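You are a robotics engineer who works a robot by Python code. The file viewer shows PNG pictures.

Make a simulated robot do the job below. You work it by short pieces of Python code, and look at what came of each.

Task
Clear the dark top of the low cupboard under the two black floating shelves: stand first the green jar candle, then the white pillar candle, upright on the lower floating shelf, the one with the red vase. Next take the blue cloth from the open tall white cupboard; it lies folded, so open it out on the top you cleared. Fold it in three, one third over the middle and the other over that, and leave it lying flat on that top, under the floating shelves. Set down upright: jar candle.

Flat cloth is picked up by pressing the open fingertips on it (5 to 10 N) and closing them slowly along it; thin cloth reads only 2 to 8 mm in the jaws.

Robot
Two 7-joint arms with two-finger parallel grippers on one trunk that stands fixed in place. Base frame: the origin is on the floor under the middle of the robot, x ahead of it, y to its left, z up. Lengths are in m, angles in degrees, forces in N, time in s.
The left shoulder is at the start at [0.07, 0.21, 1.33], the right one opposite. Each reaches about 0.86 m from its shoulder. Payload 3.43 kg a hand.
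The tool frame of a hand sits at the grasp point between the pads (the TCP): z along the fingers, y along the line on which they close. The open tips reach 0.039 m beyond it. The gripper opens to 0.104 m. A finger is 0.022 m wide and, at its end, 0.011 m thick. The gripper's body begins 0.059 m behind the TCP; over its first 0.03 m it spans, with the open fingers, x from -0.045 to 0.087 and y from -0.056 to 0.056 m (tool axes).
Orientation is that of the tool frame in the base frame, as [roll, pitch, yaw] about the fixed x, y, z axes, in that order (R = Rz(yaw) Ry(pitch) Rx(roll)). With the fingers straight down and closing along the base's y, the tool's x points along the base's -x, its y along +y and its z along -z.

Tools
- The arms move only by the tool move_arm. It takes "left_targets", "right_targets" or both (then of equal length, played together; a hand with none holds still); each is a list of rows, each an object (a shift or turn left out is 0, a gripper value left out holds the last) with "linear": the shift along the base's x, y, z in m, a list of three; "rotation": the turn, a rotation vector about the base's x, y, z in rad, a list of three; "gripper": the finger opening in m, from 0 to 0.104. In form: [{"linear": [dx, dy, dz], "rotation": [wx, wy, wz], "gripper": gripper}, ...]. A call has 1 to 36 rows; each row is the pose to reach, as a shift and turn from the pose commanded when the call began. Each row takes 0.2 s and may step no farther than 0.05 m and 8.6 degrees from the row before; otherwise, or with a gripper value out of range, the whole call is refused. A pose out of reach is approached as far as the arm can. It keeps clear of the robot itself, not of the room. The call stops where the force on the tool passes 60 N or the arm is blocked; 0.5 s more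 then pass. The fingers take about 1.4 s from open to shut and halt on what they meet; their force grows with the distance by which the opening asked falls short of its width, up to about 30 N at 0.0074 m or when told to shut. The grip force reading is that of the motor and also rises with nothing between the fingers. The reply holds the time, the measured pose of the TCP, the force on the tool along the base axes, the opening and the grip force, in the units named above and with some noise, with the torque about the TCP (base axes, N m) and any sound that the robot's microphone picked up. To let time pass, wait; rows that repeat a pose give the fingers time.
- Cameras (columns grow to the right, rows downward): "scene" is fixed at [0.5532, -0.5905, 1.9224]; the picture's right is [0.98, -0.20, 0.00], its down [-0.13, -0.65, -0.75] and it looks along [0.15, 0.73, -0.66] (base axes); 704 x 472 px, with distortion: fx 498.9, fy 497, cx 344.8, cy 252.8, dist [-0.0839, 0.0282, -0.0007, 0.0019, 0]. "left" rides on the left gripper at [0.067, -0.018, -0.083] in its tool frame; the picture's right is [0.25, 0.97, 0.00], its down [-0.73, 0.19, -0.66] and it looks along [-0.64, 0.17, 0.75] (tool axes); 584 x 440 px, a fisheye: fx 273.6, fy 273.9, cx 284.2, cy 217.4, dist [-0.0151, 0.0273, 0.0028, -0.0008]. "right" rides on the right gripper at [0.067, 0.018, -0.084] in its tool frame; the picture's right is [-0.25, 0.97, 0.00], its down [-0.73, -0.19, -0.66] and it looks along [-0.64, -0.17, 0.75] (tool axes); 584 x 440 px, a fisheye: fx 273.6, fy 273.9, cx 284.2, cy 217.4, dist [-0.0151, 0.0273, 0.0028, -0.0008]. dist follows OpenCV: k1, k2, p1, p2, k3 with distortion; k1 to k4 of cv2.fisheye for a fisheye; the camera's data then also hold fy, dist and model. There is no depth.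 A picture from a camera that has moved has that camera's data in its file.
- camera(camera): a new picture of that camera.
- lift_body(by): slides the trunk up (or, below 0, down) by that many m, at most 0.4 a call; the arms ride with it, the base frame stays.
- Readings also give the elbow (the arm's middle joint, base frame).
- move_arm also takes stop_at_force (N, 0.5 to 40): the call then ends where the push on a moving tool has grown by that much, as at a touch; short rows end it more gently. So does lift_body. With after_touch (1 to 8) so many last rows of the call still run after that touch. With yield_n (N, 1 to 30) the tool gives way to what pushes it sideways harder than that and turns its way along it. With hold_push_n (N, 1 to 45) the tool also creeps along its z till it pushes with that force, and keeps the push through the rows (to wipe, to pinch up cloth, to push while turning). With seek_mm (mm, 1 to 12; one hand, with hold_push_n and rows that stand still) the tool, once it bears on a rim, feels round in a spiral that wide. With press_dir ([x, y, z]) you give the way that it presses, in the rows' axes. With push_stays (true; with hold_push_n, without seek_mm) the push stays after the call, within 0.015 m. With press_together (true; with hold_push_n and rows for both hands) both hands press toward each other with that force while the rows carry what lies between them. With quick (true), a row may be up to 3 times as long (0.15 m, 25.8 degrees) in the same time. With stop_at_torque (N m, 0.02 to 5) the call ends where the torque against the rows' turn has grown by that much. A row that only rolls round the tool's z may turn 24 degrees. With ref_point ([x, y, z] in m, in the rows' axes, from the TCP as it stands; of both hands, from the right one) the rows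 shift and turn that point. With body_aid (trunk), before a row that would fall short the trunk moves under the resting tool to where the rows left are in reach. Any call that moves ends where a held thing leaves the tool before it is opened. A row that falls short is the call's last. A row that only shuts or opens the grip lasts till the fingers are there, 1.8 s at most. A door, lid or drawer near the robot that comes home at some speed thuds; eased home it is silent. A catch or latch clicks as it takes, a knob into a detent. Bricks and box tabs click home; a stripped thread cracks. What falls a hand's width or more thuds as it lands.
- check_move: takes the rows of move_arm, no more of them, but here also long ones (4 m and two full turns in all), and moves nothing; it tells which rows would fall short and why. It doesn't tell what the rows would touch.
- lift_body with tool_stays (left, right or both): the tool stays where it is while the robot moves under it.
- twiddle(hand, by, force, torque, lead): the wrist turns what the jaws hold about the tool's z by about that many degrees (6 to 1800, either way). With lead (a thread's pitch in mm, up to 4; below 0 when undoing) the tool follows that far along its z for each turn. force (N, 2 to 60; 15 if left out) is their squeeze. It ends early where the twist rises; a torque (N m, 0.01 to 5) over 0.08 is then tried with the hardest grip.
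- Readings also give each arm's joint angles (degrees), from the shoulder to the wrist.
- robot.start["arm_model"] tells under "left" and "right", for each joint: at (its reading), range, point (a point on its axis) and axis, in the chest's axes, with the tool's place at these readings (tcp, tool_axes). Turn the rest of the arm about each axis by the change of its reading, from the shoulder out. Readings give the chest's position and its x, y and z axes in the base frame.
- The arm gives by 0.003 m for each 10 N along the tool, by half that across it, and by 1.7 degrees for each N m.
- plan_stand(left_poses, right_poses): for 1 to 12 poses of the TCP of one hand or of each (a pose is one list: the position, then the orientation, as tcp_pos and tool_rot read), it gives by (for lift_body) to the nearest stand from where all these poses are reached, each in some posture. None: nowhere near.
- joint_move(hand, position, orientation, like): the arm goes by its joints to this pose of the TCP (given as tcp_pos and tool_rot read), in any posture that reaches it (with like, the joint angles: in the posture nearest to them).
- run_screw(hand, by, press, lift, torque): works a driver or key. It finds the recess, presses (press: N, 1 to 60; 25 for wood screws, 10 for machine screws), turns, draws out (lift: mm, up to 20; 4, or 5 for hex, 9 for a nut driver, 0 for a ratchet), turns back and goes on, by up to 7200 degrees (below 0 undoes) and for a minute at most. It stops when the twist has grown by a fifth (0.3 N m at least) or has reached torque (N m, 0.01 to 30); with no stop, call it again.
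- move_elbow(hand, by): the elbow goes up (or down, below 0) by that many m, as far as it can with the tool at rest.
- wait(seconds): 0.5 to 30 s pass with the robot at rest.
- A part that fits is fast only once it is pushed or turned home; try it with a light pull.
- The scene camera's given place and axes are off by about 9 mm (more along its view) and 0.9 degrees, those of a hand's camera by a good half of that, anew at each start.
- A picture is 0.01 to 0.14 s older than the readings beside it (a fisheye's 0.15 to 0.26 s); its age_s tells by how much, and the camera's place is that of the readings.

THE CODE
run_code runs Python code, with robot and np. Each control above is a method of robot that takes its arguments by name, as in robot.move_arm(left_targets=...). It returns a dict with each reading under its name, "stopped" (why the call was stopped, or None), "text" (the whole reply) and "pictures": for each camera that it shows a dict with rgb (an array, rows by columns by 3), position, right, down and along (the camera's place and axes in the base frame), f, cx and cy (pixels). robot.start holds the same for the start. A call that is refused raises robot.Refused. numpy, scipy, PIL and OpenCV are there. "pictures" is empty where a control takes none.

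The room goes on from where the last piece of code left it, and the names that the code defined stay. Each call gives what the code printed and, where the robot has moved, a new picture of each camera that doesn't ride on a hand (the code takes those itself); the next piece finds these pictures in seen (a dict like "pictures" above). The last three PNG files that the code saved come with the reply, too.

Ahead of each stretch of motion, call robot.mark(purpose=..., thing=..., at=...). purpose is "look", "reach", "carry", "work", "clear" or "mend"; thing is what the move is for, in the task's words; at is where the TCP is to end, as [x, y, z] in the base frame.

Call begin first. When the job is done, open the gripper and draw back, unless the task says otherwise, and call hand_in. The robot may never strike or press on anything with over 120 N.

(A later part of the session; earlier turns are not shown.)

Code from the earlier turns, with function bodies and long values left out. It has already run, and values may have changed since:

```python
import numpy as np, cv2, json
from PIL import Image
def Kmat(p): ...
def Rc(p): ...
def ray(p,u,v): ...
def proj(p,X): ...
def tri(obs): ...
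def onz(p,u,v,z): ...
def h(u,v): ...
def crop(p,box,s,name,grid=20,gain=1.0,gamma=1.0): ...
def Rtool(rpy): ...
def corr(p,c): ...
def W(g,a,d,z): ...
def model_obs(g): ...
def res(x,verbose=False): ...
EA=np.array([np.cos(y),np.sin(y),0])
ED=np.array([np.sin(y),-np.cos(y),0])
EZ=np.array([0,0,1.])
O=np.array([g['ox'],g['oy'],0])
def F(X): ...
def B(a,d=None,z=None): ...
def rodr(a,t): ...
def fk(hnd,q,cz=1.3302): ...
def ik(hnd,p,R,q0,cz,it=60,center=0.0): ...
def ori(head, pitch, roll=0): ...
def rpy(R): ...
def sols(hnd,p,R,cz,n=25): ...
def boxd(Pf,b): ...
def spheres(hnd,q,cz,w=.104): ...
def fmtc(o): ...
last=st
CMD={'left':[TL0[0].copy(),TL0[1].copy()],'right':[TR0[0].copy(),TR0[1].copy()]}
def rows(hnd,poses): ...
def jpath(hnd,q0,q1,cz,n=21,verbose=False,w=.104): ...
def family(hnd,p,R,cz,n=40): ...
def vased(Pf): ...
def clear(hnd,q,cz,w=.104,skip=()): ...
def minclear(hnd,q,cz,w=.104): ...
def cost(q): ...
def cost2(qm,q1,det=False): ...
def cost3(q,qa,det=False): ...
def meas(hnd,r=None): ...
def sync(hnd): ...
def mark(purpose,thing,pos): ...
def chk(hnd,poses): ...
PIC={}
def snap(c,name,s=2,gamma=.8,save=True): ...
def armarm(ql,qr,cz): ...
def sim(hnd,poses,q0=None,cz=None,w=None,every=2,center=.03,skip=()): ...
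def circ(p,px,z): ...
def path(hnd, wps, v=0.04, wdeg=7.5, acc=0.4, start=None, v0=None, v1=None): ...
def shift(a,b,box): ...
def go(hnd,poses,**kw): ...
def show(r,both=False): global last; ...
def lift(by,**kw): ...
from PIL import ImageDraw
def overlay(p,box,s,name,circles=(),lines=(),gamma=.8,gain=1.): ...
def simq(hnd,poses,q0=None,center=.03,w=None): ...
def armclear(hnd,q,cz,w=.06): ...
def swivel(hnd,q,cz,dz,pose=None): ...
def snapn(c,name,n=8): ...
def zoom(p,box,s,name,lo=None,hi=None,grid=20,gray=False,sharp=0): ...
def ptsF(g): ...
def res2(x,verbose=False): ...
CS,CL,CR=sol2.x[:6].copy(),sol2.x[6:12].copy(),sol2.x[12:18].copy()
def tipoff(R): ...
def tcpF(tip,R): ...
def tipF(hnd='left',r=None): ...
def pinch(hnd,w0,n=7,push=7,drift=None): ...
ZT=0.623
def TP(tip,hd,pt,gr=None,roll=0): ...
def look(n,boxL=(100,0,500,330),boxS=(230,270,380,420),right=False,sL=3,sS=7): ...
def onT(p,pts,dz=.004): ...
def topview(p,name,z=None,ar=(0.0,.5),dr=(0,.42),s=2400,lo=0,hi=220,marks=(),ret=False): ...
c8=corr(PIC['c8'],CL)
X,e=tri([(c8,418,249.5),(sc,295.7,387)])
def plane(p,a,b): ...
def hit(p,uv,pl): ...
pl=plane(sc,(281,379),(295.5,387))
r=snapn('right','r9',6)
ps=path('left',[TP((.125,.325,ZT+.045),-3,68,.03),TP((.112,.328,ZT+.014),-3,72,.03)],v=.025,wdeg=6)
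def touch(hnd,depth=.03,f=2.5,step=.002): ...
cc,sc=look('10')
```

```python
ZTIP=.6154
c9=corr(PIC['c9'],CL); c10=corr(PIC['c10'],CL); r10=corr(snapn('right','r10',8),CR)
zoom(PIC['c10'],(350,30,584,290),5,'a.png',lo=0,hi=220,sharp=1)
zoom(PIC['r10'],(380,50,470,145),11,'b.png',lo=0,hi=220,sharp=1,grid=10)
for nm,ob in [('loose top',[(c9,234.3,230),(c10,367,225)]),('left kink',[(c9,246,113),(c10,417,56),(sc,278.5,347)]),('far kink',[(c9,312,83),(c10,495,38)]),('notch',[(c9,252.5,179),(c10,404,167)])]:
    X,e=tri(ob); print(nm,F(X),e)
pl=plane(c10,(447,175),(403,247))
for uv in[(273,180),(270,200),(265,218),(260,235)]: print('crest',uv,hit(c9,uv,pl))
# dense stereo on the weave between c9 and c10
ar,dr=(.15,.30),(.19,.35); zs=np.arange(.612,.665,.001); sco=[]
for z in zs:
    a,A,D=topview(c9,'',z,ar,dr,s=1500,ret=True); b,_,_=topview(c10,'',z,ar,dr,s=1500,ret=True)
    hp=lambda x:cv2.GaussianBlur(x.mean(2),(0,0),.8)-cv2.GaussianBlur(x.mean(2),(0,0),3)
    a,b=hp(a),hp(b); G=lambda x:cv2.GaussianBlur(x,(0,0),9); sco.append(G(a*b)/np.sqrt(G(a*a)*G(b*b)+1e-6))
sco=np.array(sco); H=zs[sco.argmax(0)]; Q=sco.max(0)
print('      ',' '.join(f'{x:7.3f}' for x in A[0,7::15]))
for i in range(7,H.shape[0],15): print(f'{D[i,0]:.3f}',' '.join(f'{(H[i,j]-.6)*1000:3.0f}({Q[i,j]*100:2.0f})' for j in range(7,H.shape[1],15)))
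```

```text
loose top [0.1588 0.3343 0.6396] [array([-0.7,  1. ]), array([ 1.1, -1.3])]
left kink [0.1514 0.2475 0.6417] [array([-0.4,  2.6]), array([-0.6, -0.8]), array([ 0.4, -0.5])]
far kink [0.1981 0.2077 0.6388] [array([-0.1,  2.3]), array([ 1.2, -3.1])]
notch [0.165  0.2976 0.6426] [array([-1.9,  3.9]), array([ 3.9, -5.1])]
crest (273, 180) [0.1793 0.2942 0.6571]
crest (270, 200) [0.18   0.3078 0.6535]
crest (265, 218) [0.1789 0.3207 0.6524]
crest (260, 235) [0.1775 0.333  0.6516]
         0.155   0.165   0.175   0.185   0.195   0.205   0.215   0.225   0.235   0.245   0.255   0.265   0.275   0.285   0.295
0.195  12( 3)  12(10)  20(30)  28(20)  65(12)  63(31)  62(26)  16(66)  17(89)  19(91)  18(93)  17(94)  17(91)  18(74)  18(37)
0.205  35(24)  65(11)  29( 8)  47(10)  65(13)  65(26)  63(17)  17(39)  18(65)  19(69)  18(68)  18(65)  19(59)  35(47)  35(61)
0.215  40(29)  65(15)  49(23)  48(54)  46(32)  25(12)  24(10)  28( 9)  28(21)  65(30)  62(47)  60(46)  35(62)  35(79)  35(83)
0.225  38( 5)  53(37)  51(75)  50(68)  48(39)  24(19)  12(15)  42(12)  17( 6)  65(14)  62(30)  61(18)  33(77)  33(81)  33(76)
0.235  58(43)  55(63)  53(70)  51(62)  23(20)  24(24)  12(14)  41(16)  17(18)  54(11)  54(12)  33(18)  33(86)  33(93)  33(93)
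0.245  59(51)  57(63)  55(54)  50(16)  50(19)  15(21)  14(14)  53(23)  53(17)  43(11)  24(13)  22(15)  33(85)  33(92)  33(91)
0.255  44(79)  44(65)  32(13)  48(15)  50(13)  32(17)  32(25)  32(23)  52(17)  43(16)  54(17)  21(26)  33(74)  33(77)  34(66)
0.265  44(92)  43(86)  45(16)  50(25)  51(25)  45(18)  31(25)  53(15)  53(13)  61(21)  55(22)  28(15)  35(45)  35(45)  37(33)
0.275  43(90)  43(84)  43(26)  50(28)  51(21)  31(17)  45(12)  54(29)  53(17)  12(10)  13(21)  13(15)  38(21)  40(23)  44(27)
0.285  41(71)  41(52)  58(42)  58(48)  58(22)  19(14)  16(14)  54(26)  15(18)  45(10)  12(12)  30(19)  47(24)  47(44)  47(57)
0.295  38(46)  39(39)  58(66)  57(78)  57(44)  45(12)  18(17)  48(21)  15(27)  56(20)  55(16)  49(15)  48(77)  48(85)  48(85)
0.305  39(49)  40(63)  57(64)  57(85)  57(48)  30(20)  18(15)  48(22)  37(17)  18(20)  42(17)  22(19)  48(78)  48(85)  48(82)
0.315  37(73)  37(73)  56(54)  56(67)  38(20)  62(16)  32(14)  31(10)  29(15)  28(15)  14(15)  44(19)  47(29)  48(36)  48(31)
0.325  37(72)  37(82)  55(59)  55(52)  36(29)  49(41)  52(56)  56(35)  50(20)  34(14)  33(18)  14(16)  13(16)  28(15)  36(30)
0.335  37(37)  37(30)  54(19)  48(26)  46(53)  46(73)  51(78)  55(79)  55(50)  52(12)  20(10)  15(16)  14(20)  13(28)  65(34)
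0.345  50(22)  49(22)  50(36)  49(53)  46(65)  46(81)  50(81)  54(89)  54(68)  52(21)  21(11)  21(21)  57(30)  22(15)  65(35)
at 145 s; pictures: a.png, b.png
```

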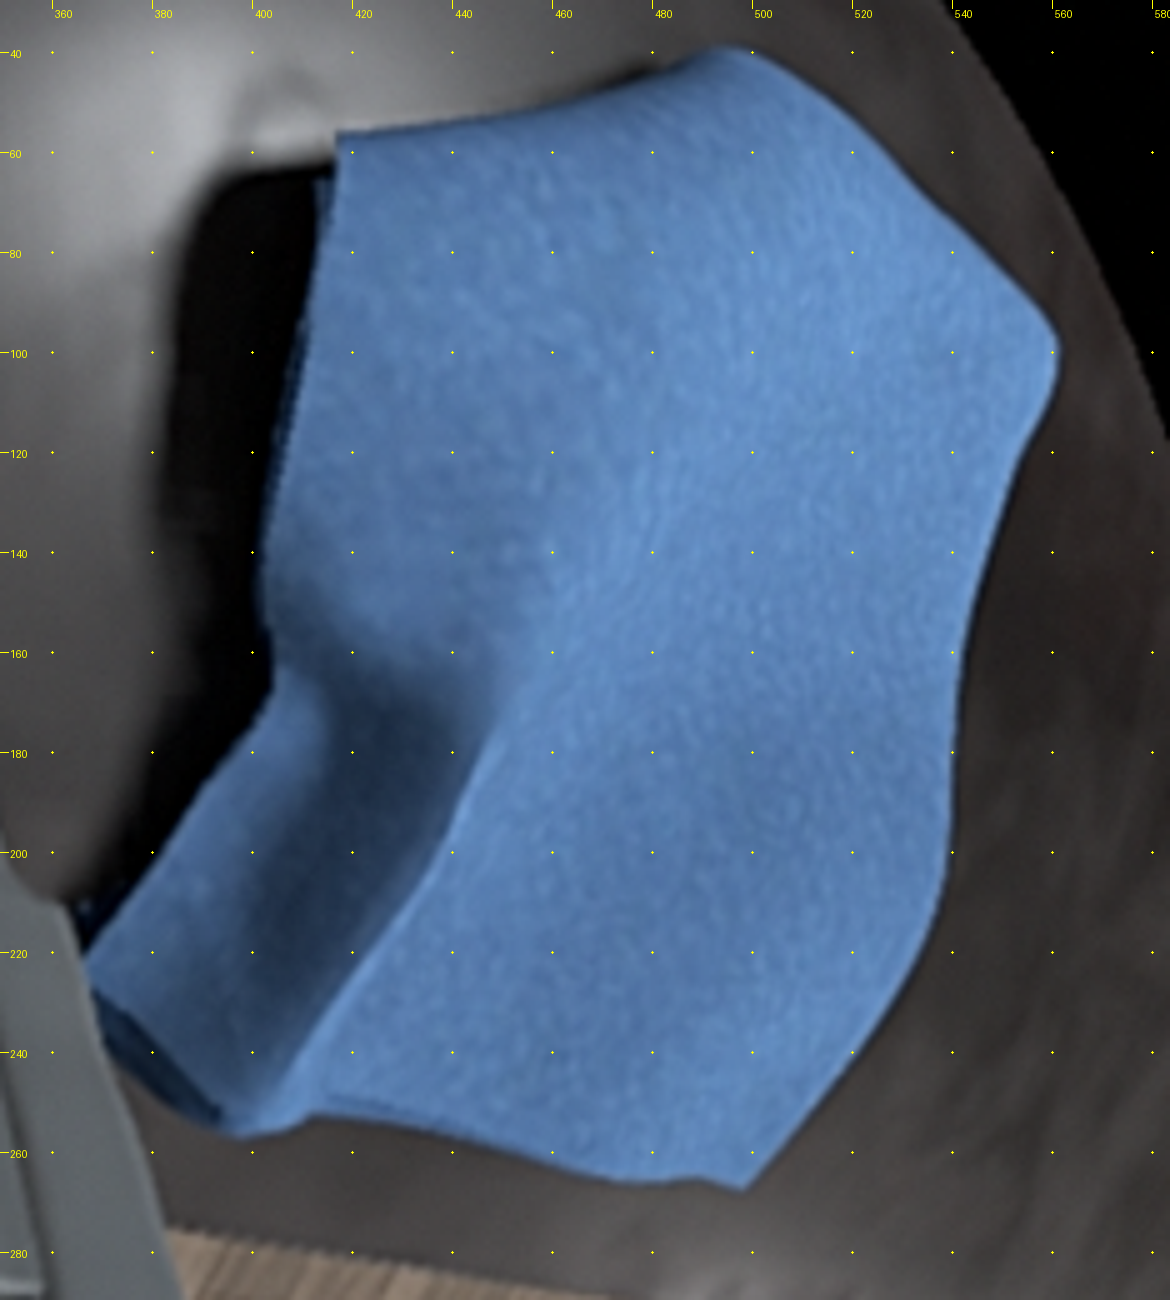

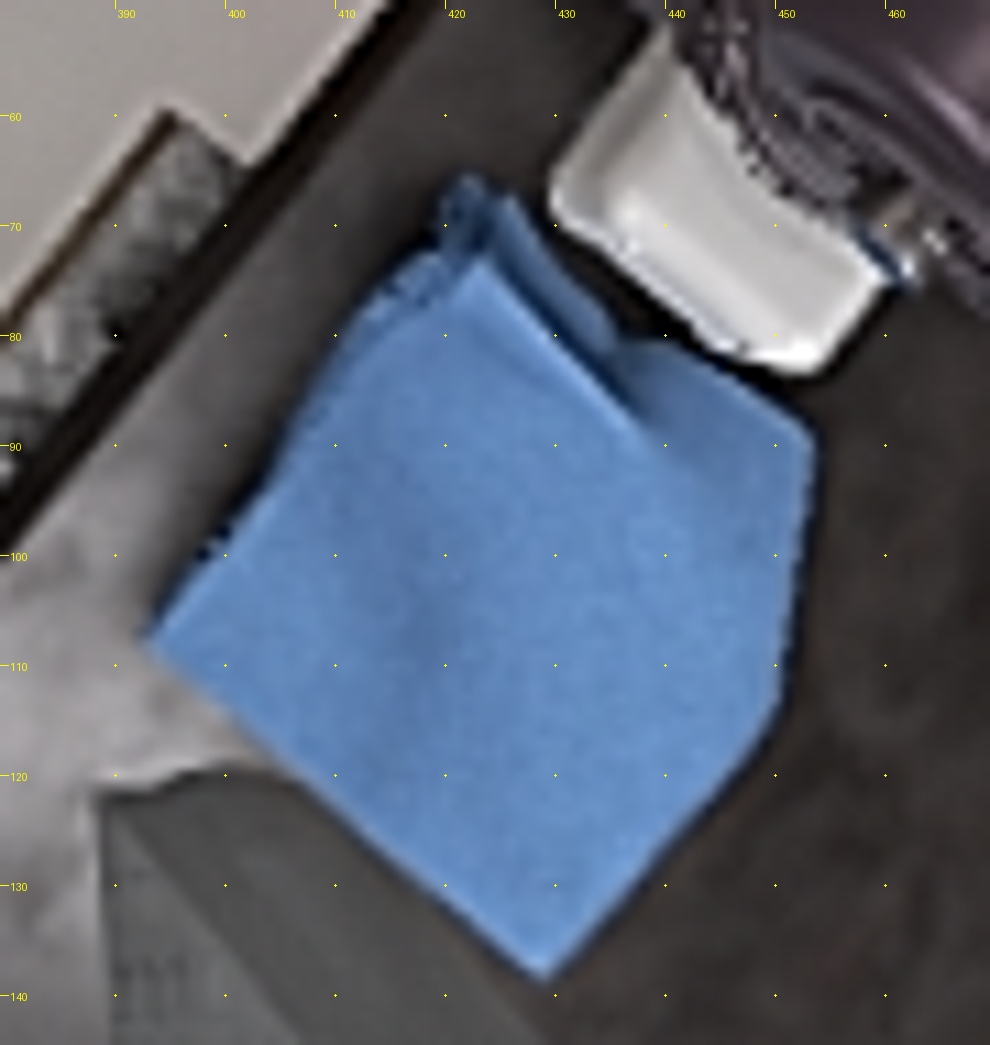

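```python
CMD['left'][0]=meas('left')[0]
CR1=np.array([.179,.315,.642])
mark('reach','blue cloth',TP(CR1,0,82)[0])
ps=path('left',[TP((.12,.326,.66),-2,75,.032),TP((.16,.318,.678),0,80,.032),TP(CR1+[0,0,.022],0,82,.032)],v=.025,wdeg=5); simq('left',ps); chk('left',ps)
go('left',ps); print('tip',tipF()); cc,sc=look('11',boxL=(180,60,440,280),sL=4)
```

```text
end [  97.   47. -112.   86.  -73.   -2.   -6.] err 0 maxstep 6 arms 175 upper:8(side) fore:3(side) wrist:59(side) hand:54(side) fing:4(low)
every row is in reach
t 146.7 stop: None chest z 1.0183
left F [0.1801 0.3109 0.7055] rpy [-179.9, -7.9, 44.8] f [0.5, 0.6, -0.2] m [0.01, 0.0, -0.01] w 0.0313 g 0.0 q [100.2, 45.9, -117.3, 87.8, -69.9, -0.3, -3.6] el [-0.03  0.4   1.05]
cmd-meas [-1.057  -1.3164 -1.3486] [ 0.  -0.1  0. ]
tip [0.18   0.3164 0.6654]
at 147 s; pictures: scene, a.png, b.png
```

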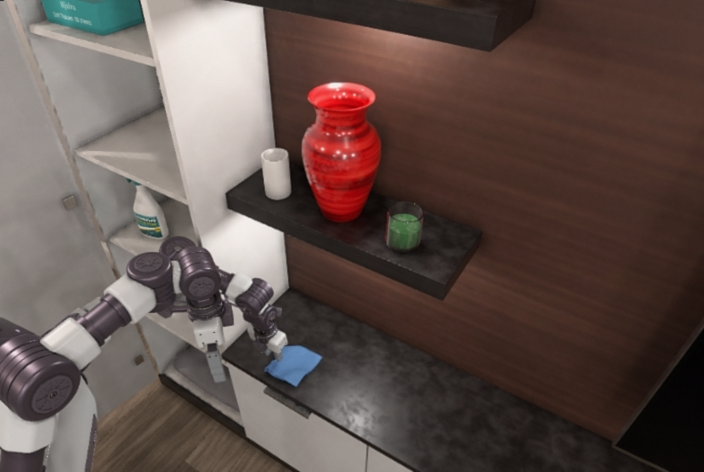

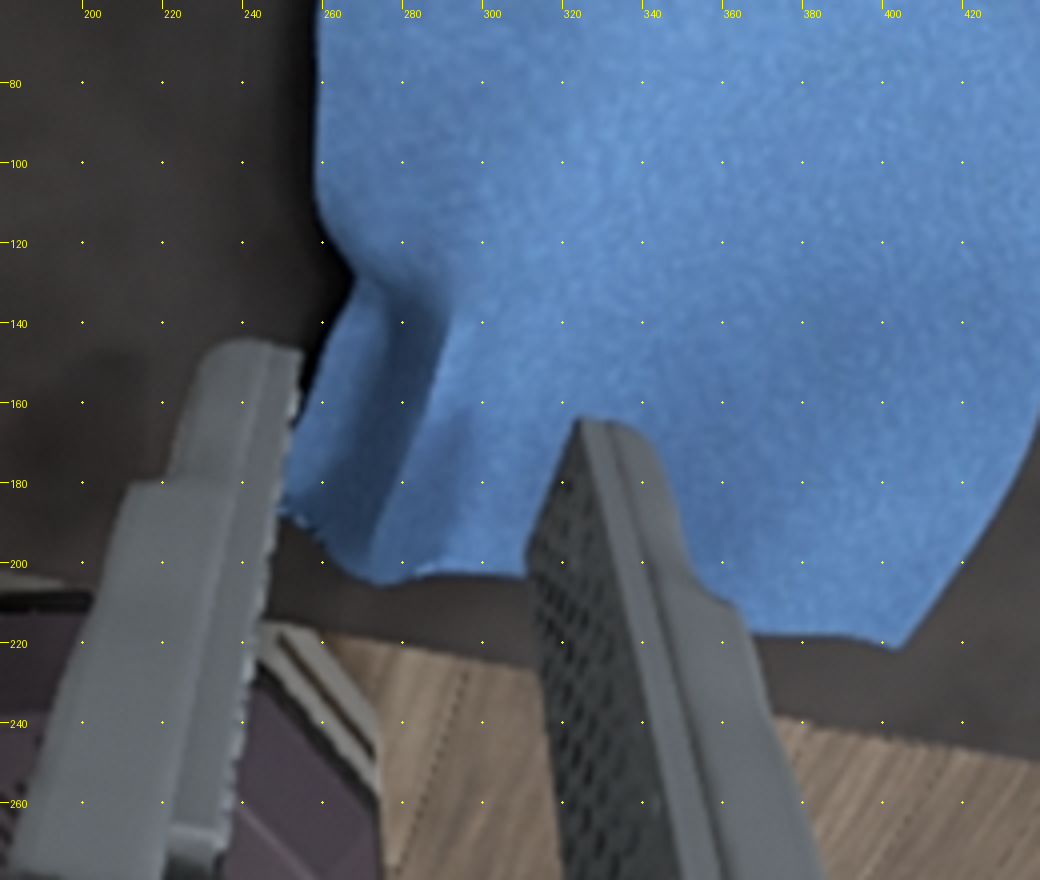

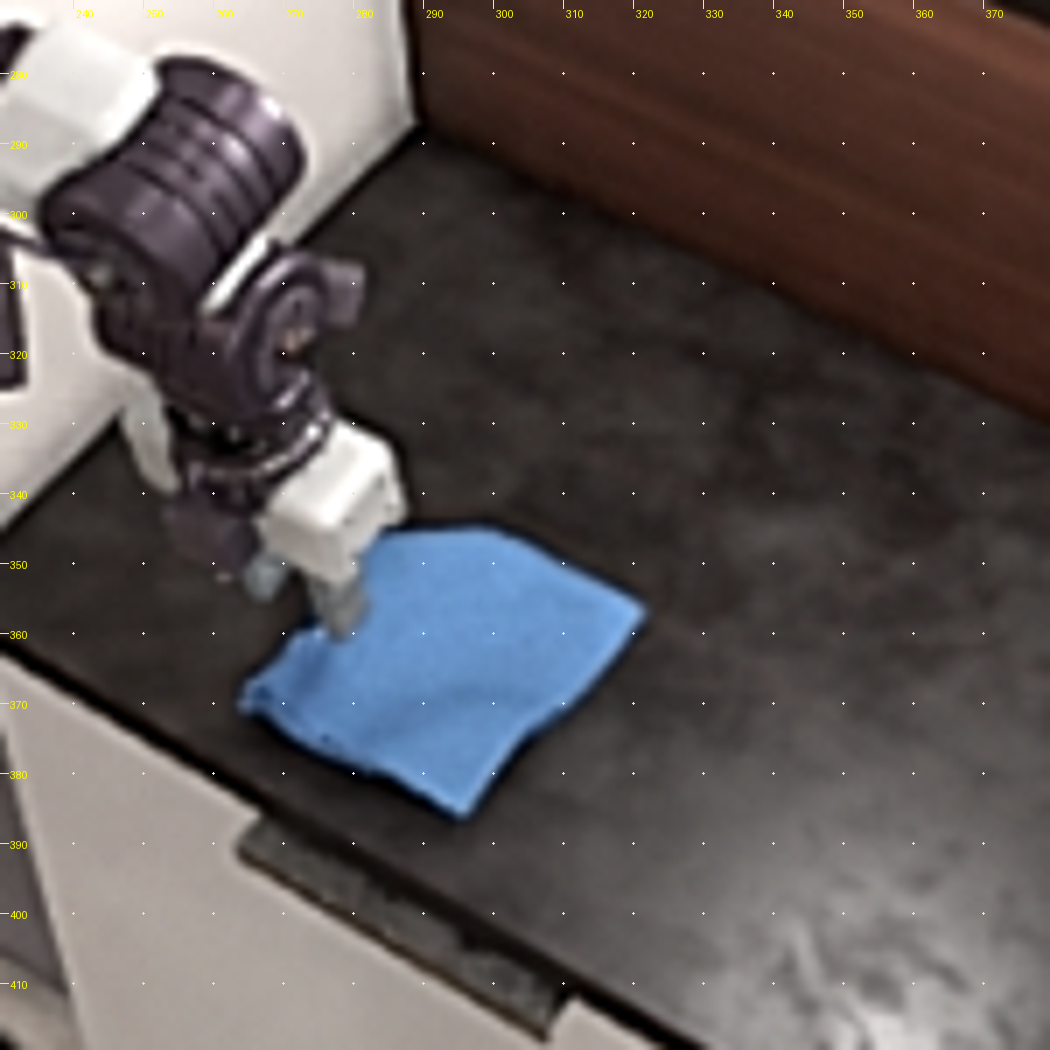

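```python
c11=cc; pl=plane(c10,(447,175),(403,247))
for uv in[(290,143),(283,168),(275,192)]: print('crest',uv,hit(c11,uv,pl))
X,e=tri([(c11,274,205.5),(c10,398,256.5),(c9,260,243.5)]); print('crest front',F(X),e)
print(fmtc(clear('left',np.array(last['left_joint angles']),last['chest position'][2],.03)))
CMD['left'][0]=meas('left')[0]
CR1=np.array([.179,.322,.6415]); R1=ori(0,80)
ps=path('left',[TP(CR1,0,80)],v=.012); p1=ps[-1][0]
ps+=[(p1,R1,w) for w in(.024,.016,.008,0.0,0.0)]
go('left',ps); print('tip',tipF()); c12=snapn('left','c12',3); zoom(c12,(180,60,440,280),4,'c.png',lo=0,hi=220,sharp=.6)
```

```text
crest (290, 143) [0.1806 0.2972 0.6549]
crest (283, 168) [0.1811 0.3143 0.6511]
crest (275, 192) [0.1806 0.3325 0.6481]
crest front [0.1797 0.3417 0.6492] [array([-3.5, -0.7]), array([ 3.9, -3.8]), array([0.8, 3.6])]
upper:9(side) fore:8(side) wrist:110(side) hand:120(side) fing:47(low)
t 150.0 stop: None chest z 1.0163
left F [0.1787 0.3164 0.6806] rpy [-179.9, -9.7, 44.9] f [0.2, -0.9, 0.6] m [-0.01, -0.02, -0.02] w 0.0 g 29.7 q [98.7, 45.6, -119.9, 90.3, -66.2, -3.9, -0.8] el [-0.03  0.41  1.04]
['left_mean force: [-0.02, -0.02, -0.01]', 'right_mean force: [-0.12, -0.06, 0.09]']
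cmd-meas [0.2701 1.4982 1.2176] [ 0.1 -0.3 -0.1]
tip [0.1787 0.3207 0.6403]
at 150 s; pictures: scene, c.png
```

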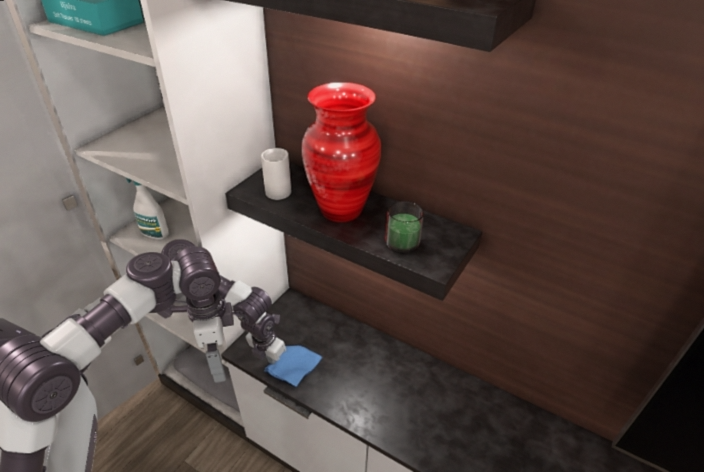

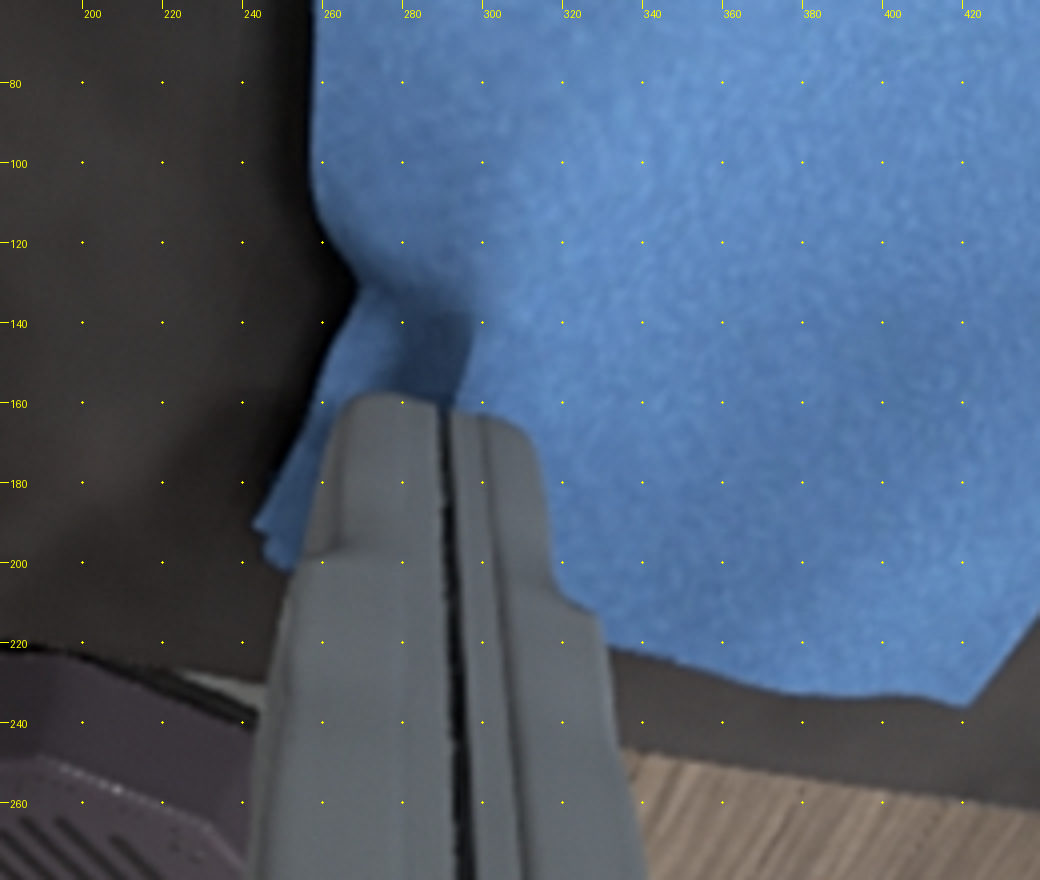

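```python
CMD['left'][0]=meas('left')[0]; p0=CMD['left'][0].copy()
mark('mend','blue cloth',F(p0-EZ*.008))
p1=p0-EZ*.0075
ps=[(p0,R1,.032),(p0-EZ*.004,R1,None),(p1,R1,None),(p1,R1,None)]+[(p1,R1,w) for w in(.024,.016,.008,0.0,0.0)]
go('left',ps); print('tip',tipF()); c13=snapn('left','c13',3); zoom(c13,(180,60,440,280),4,'c.png',lo=0,hi=220,sharp=.6)
```

```text
t 153.7 stop: None chest z 1.0163
left F [0.1784 0.3159 0.6746] rpy [-179.6, -9.6, 44.9] f [0.0, -0.3, -0.6] m [0.02, 0.0, -0.03] w 0.0015 g 30.6 q [97.8, 45.2, -120.0, 89.4, -65.7, -4.1, -1.2] el [-0.02  0.4   1.04]
['left_mean force: [0.04, 0.04, -0.04]', 'right_mean force: [0.0, 0.14, 0.0]']
cmd-meas [ 0.355   0.4939 -1.5   ] [ 0.  -0.6 -0.1]
tip [0.1781 0.3203 0.6343]
at 154 s; pictures: scene, c.png
```

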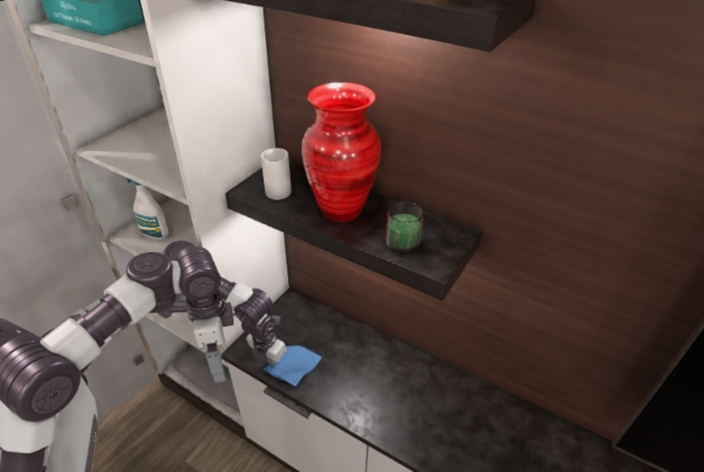

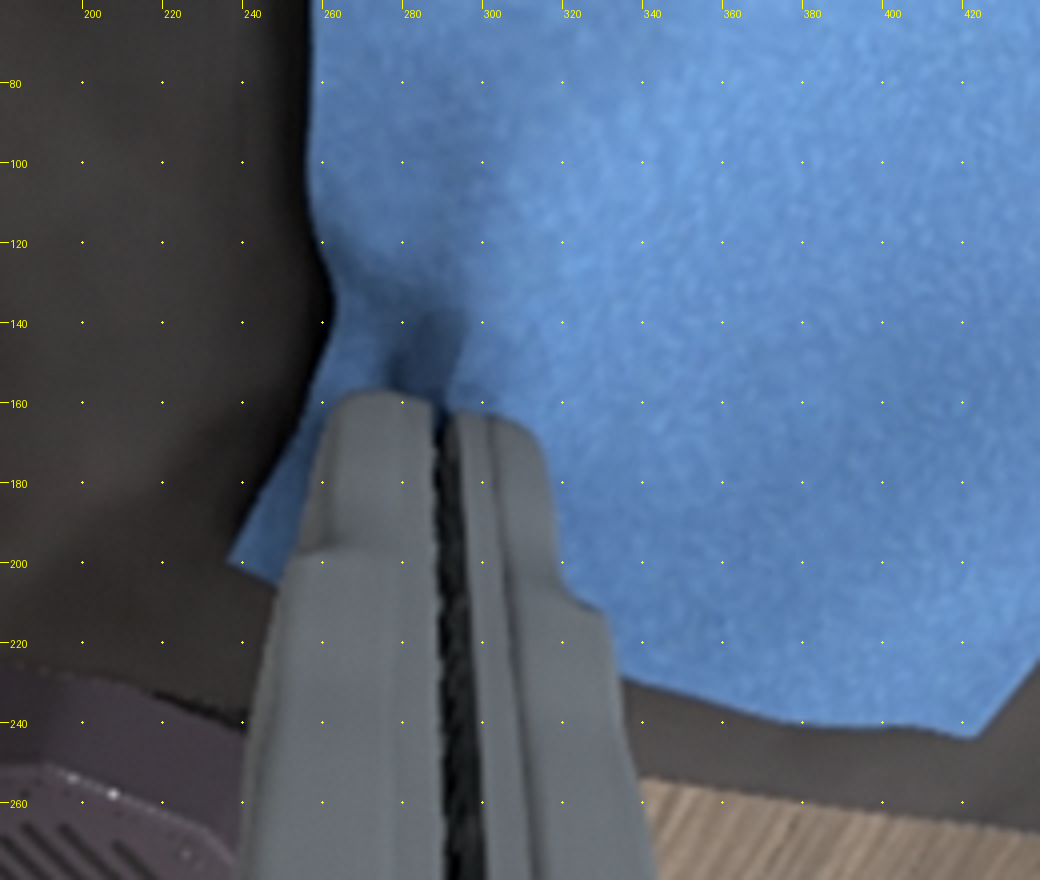

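```python
CMD['left'][0]=meas('left')[0]
mark('work','blue cloth',TP((.18,.08,ZTIP+.015),10,50)[0])
ps=path('left',[TP((.181,.312,.655),0,78),TP((.185,.295,.68),2,74)],v=.012,wdeg=3); simq('left',ps)
go('left',ps); print('tip',tipF()); cc,sc=look('14',boxL=(160,0,500,300),boxS=(250,320,330,395),sS=13)
r=snapn('right','r14',6); zoom(r,(380,50,470,145),10,'c.png',lo=0,hi=220,sharp=1,grid=10)
```

```text
end [  99.   47. -113.   90.  -73.  -10.   -4.] err 0 maxstep 2 arms 166 upper:8(side) fore:9(side) wrist:110(side) hand:109(low) fing:16(low)
t 155.6 stop: None chest z 1.0163
left F [0.1856 0.2942 0.7194] rpy [-179.7, -15.8, 42.8] f [-0.2, -0.4, -0.1] m [0.02, -0.01, 0.02] w 0.0015 g 29.5 q [102.9, 45.4, -119.4, 91.3, -69.4, -7.5, -1.9] el [-0.03  0.41  1.06]
cmd-meas [-0.6003  0.9581  1.1212] [-0.1 -0.3 -0.1]
tip [0.1854 0.2942 0.6789]
at 156 s; pictures: scene, a.png, b.png, c.png
```

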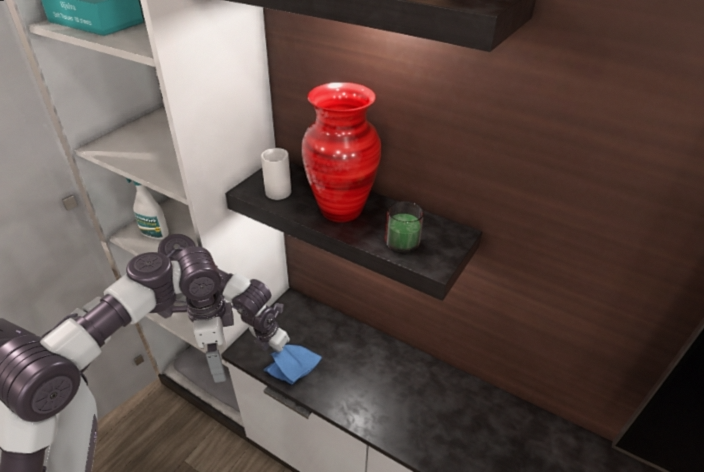

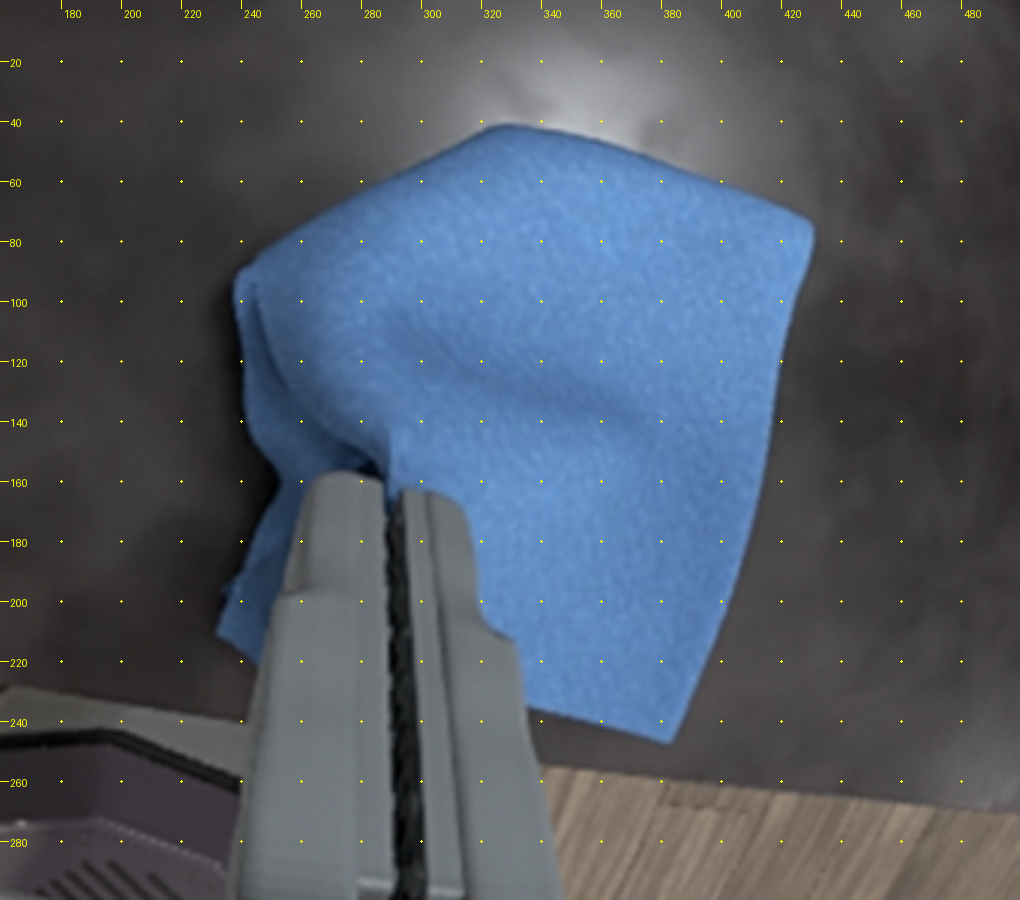

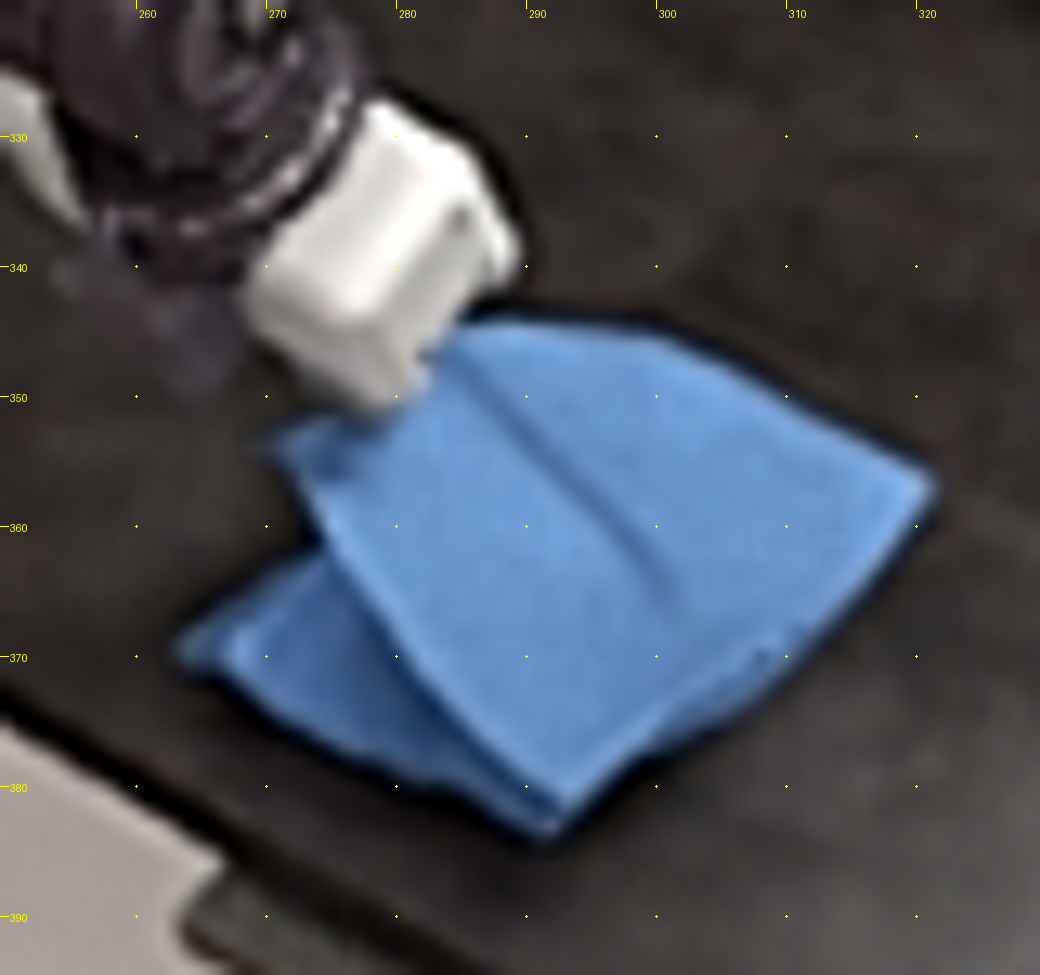

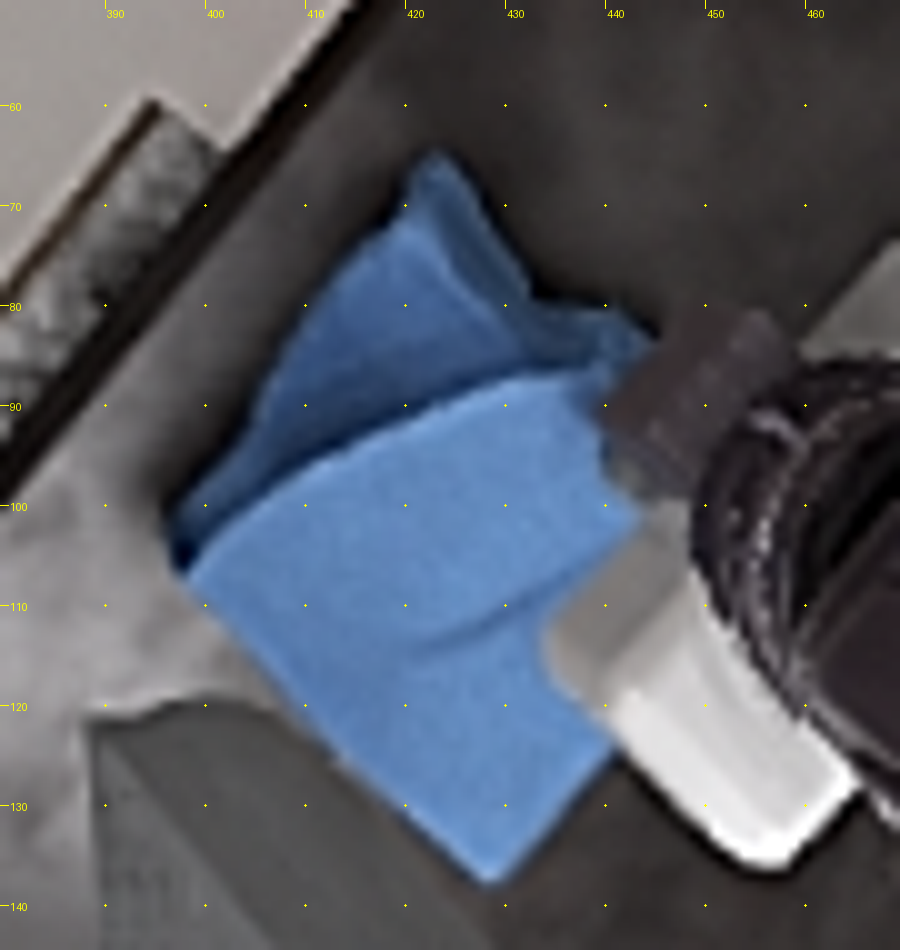

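```python
CMD['left'][0]=meas('left')[0]
ps=path('left',[TP((.205,.255,.72),5,67),TP((.215,.225,.742),8,62)],v=.015,wdeg=3); simq('left',ps)
go('left',ps); print('tip',tipF()); cc,sc=look('15',boxL=(160,40,460,320),boxS=(255,310,335,395),sS=12)
r=snapn('right','r15',6); zoom(r,(380,55,480,160),9,'c.png',lo=0,hi=220,sharp=1,grid=10)
```

```text
end [ 103.   45. -111.   83.  -72.  -16.  -16.] err 0 maxstep 2 arms 153 upper:9(side) fore:10(side) wrist:116(side) hand:127(side) fing:62(low)
t 157.5 stop: stopped in row 8 (left hand): the held thing left the tool; the commanded pose is now the measured one chest z 1.0163
left F [0.2062 0.2552 0.7651] rpy [-179.9, -23.9, 39.1] f [-0.5, 0.9, -0.6] m [-0.04, -0.02, 0.02] w 0.0 g 28.9 q [106.7, 43.9, -119.0, 87.7, -69.7, -11.3, -8.3] el [-0.02  0.41  1.08]
cmd-meas [0. 0. 0.] [0. 0. 0.]
tip [0.2067 0.2495 0.725 ]
at 158 s; pictures: scene, a.png, b.png, c.png
```

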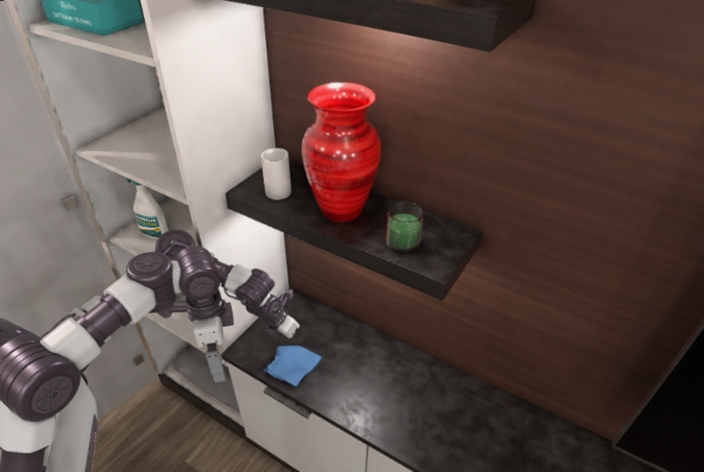

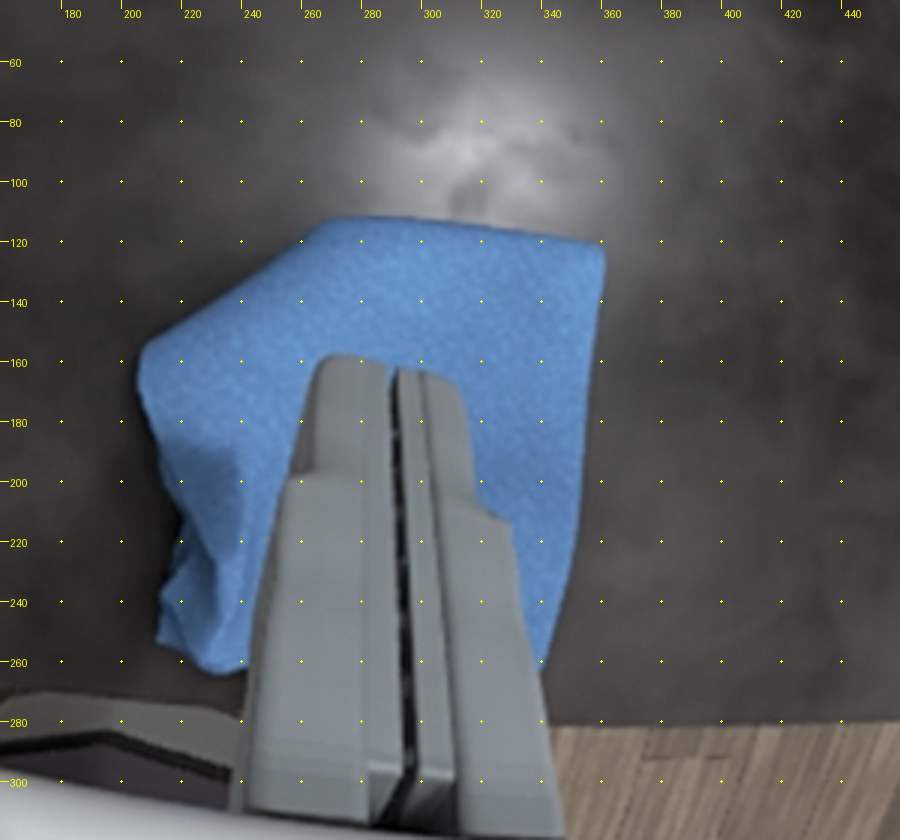

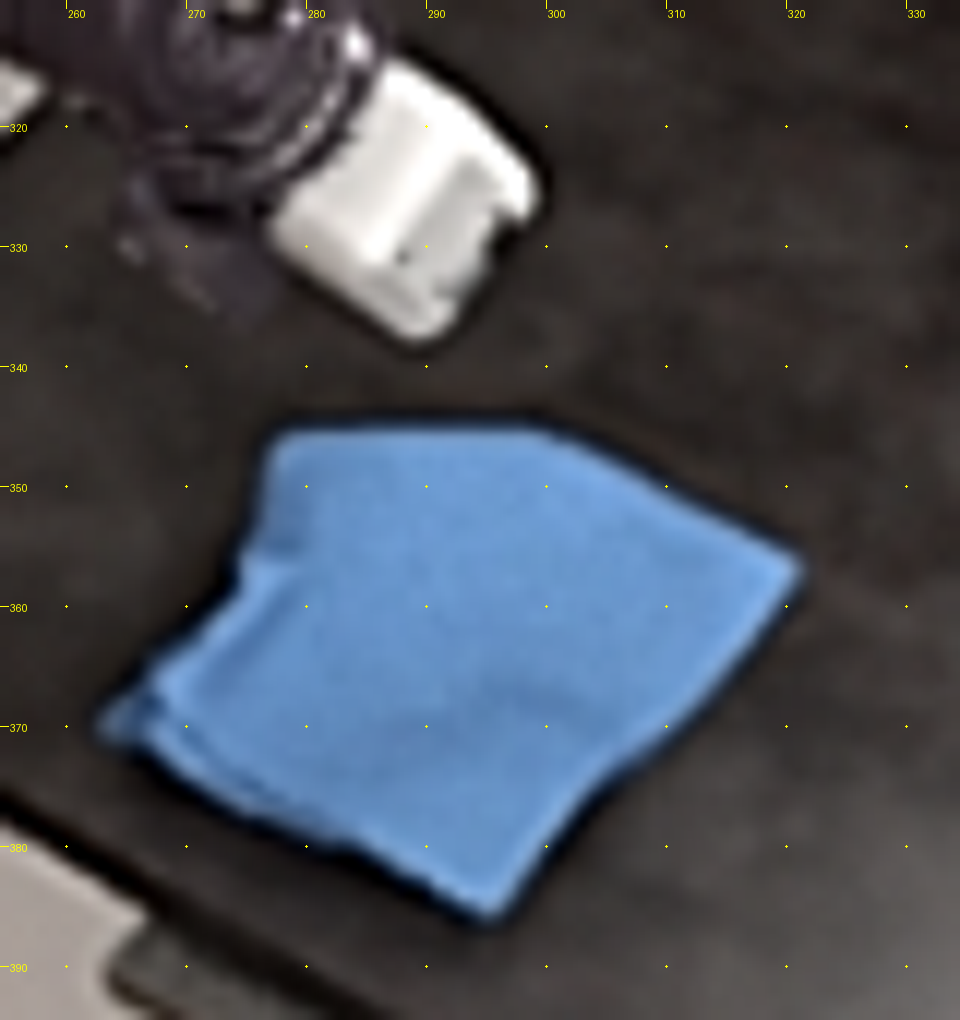

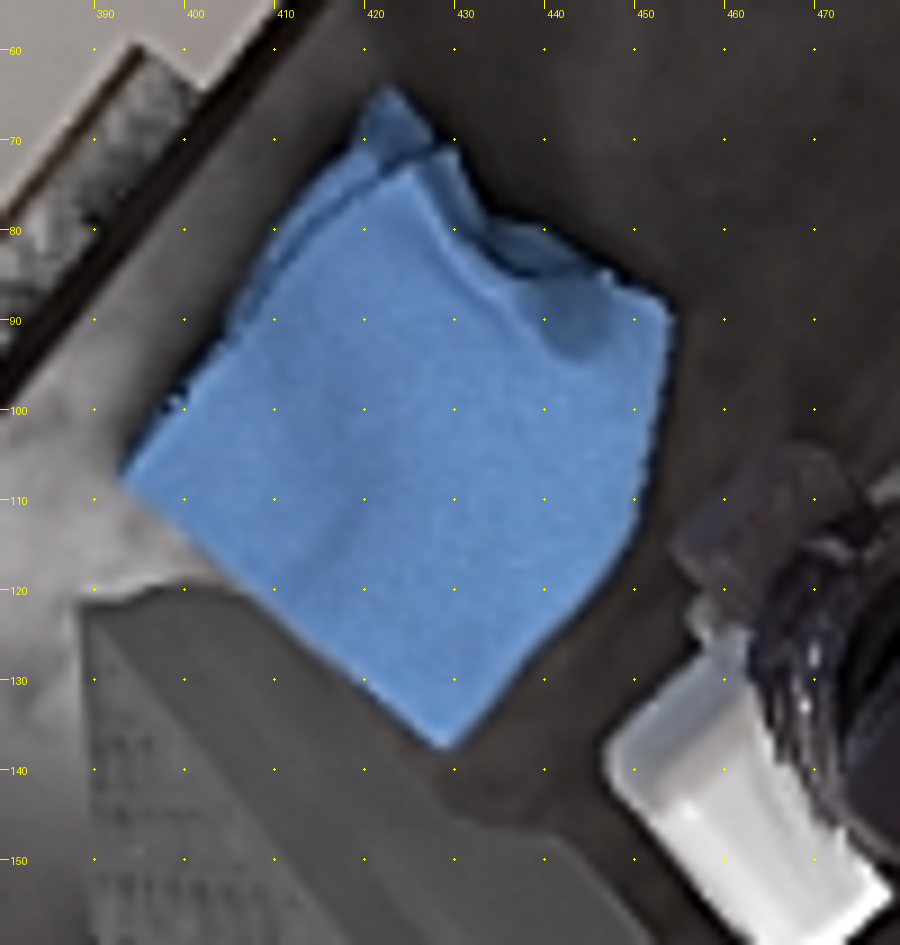

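```python
c15=cc; r15=corr(PIC['r15'],CR); s15=sc
CMD['left'][1]=ori(6,66)@np.eye(3) if False else CMD['left'][1]
mark('mend','blue cloth',TP((.185,.305,.63),0,74)[0])
ps=path('left',[TP((.195,.30,.675),2,70,.045)],v=.025,wdeg=5); simq('left',ps)
go('left',ps); print('tip',tipF()); cc,sc=look('16',boxL=(180,40,440,260),sL=4)
zoom(PIC['c15'],(195,140,275,275),8,'b.png',lo=60,hi=220,gray=True,sharp=1.2,grid=10)
zoom(PIC['c16'],(220,100,340,240),8,'c.png',lo=60,hi=220,gray=True,sharp=1.2,grid=10)
```

```text
end [  98.   45. -114.   93.  -72.  -15.    1.] err 0 maxstep 3 arms 151 upper:9(side) fore:14(side) wrist:126(side) hand:135(side) fing:55(low)
t 159.0 stop: None chest z 1.0163
left F [0.1933 0.3035 0.7168] rpy [-180.0, -19.8, 42.8] f [-0.6, 0.0, -0.3] m [-0.02, 0.03, 0.0] w 0.0452 g 0.1 q [101.4, 44.8, -118.1, 95.2, -70.2, -13.7, 2.3] el [-0.02  0.41  1.05]
cmd-meas [ 1.5664 -0.4578 -1.3898] [ 0.1 -0.1  0. ]
tip [0.1934 0.3006 0.6764]
at 159 s; pictures: scene, a.png, b.png, c.png
```

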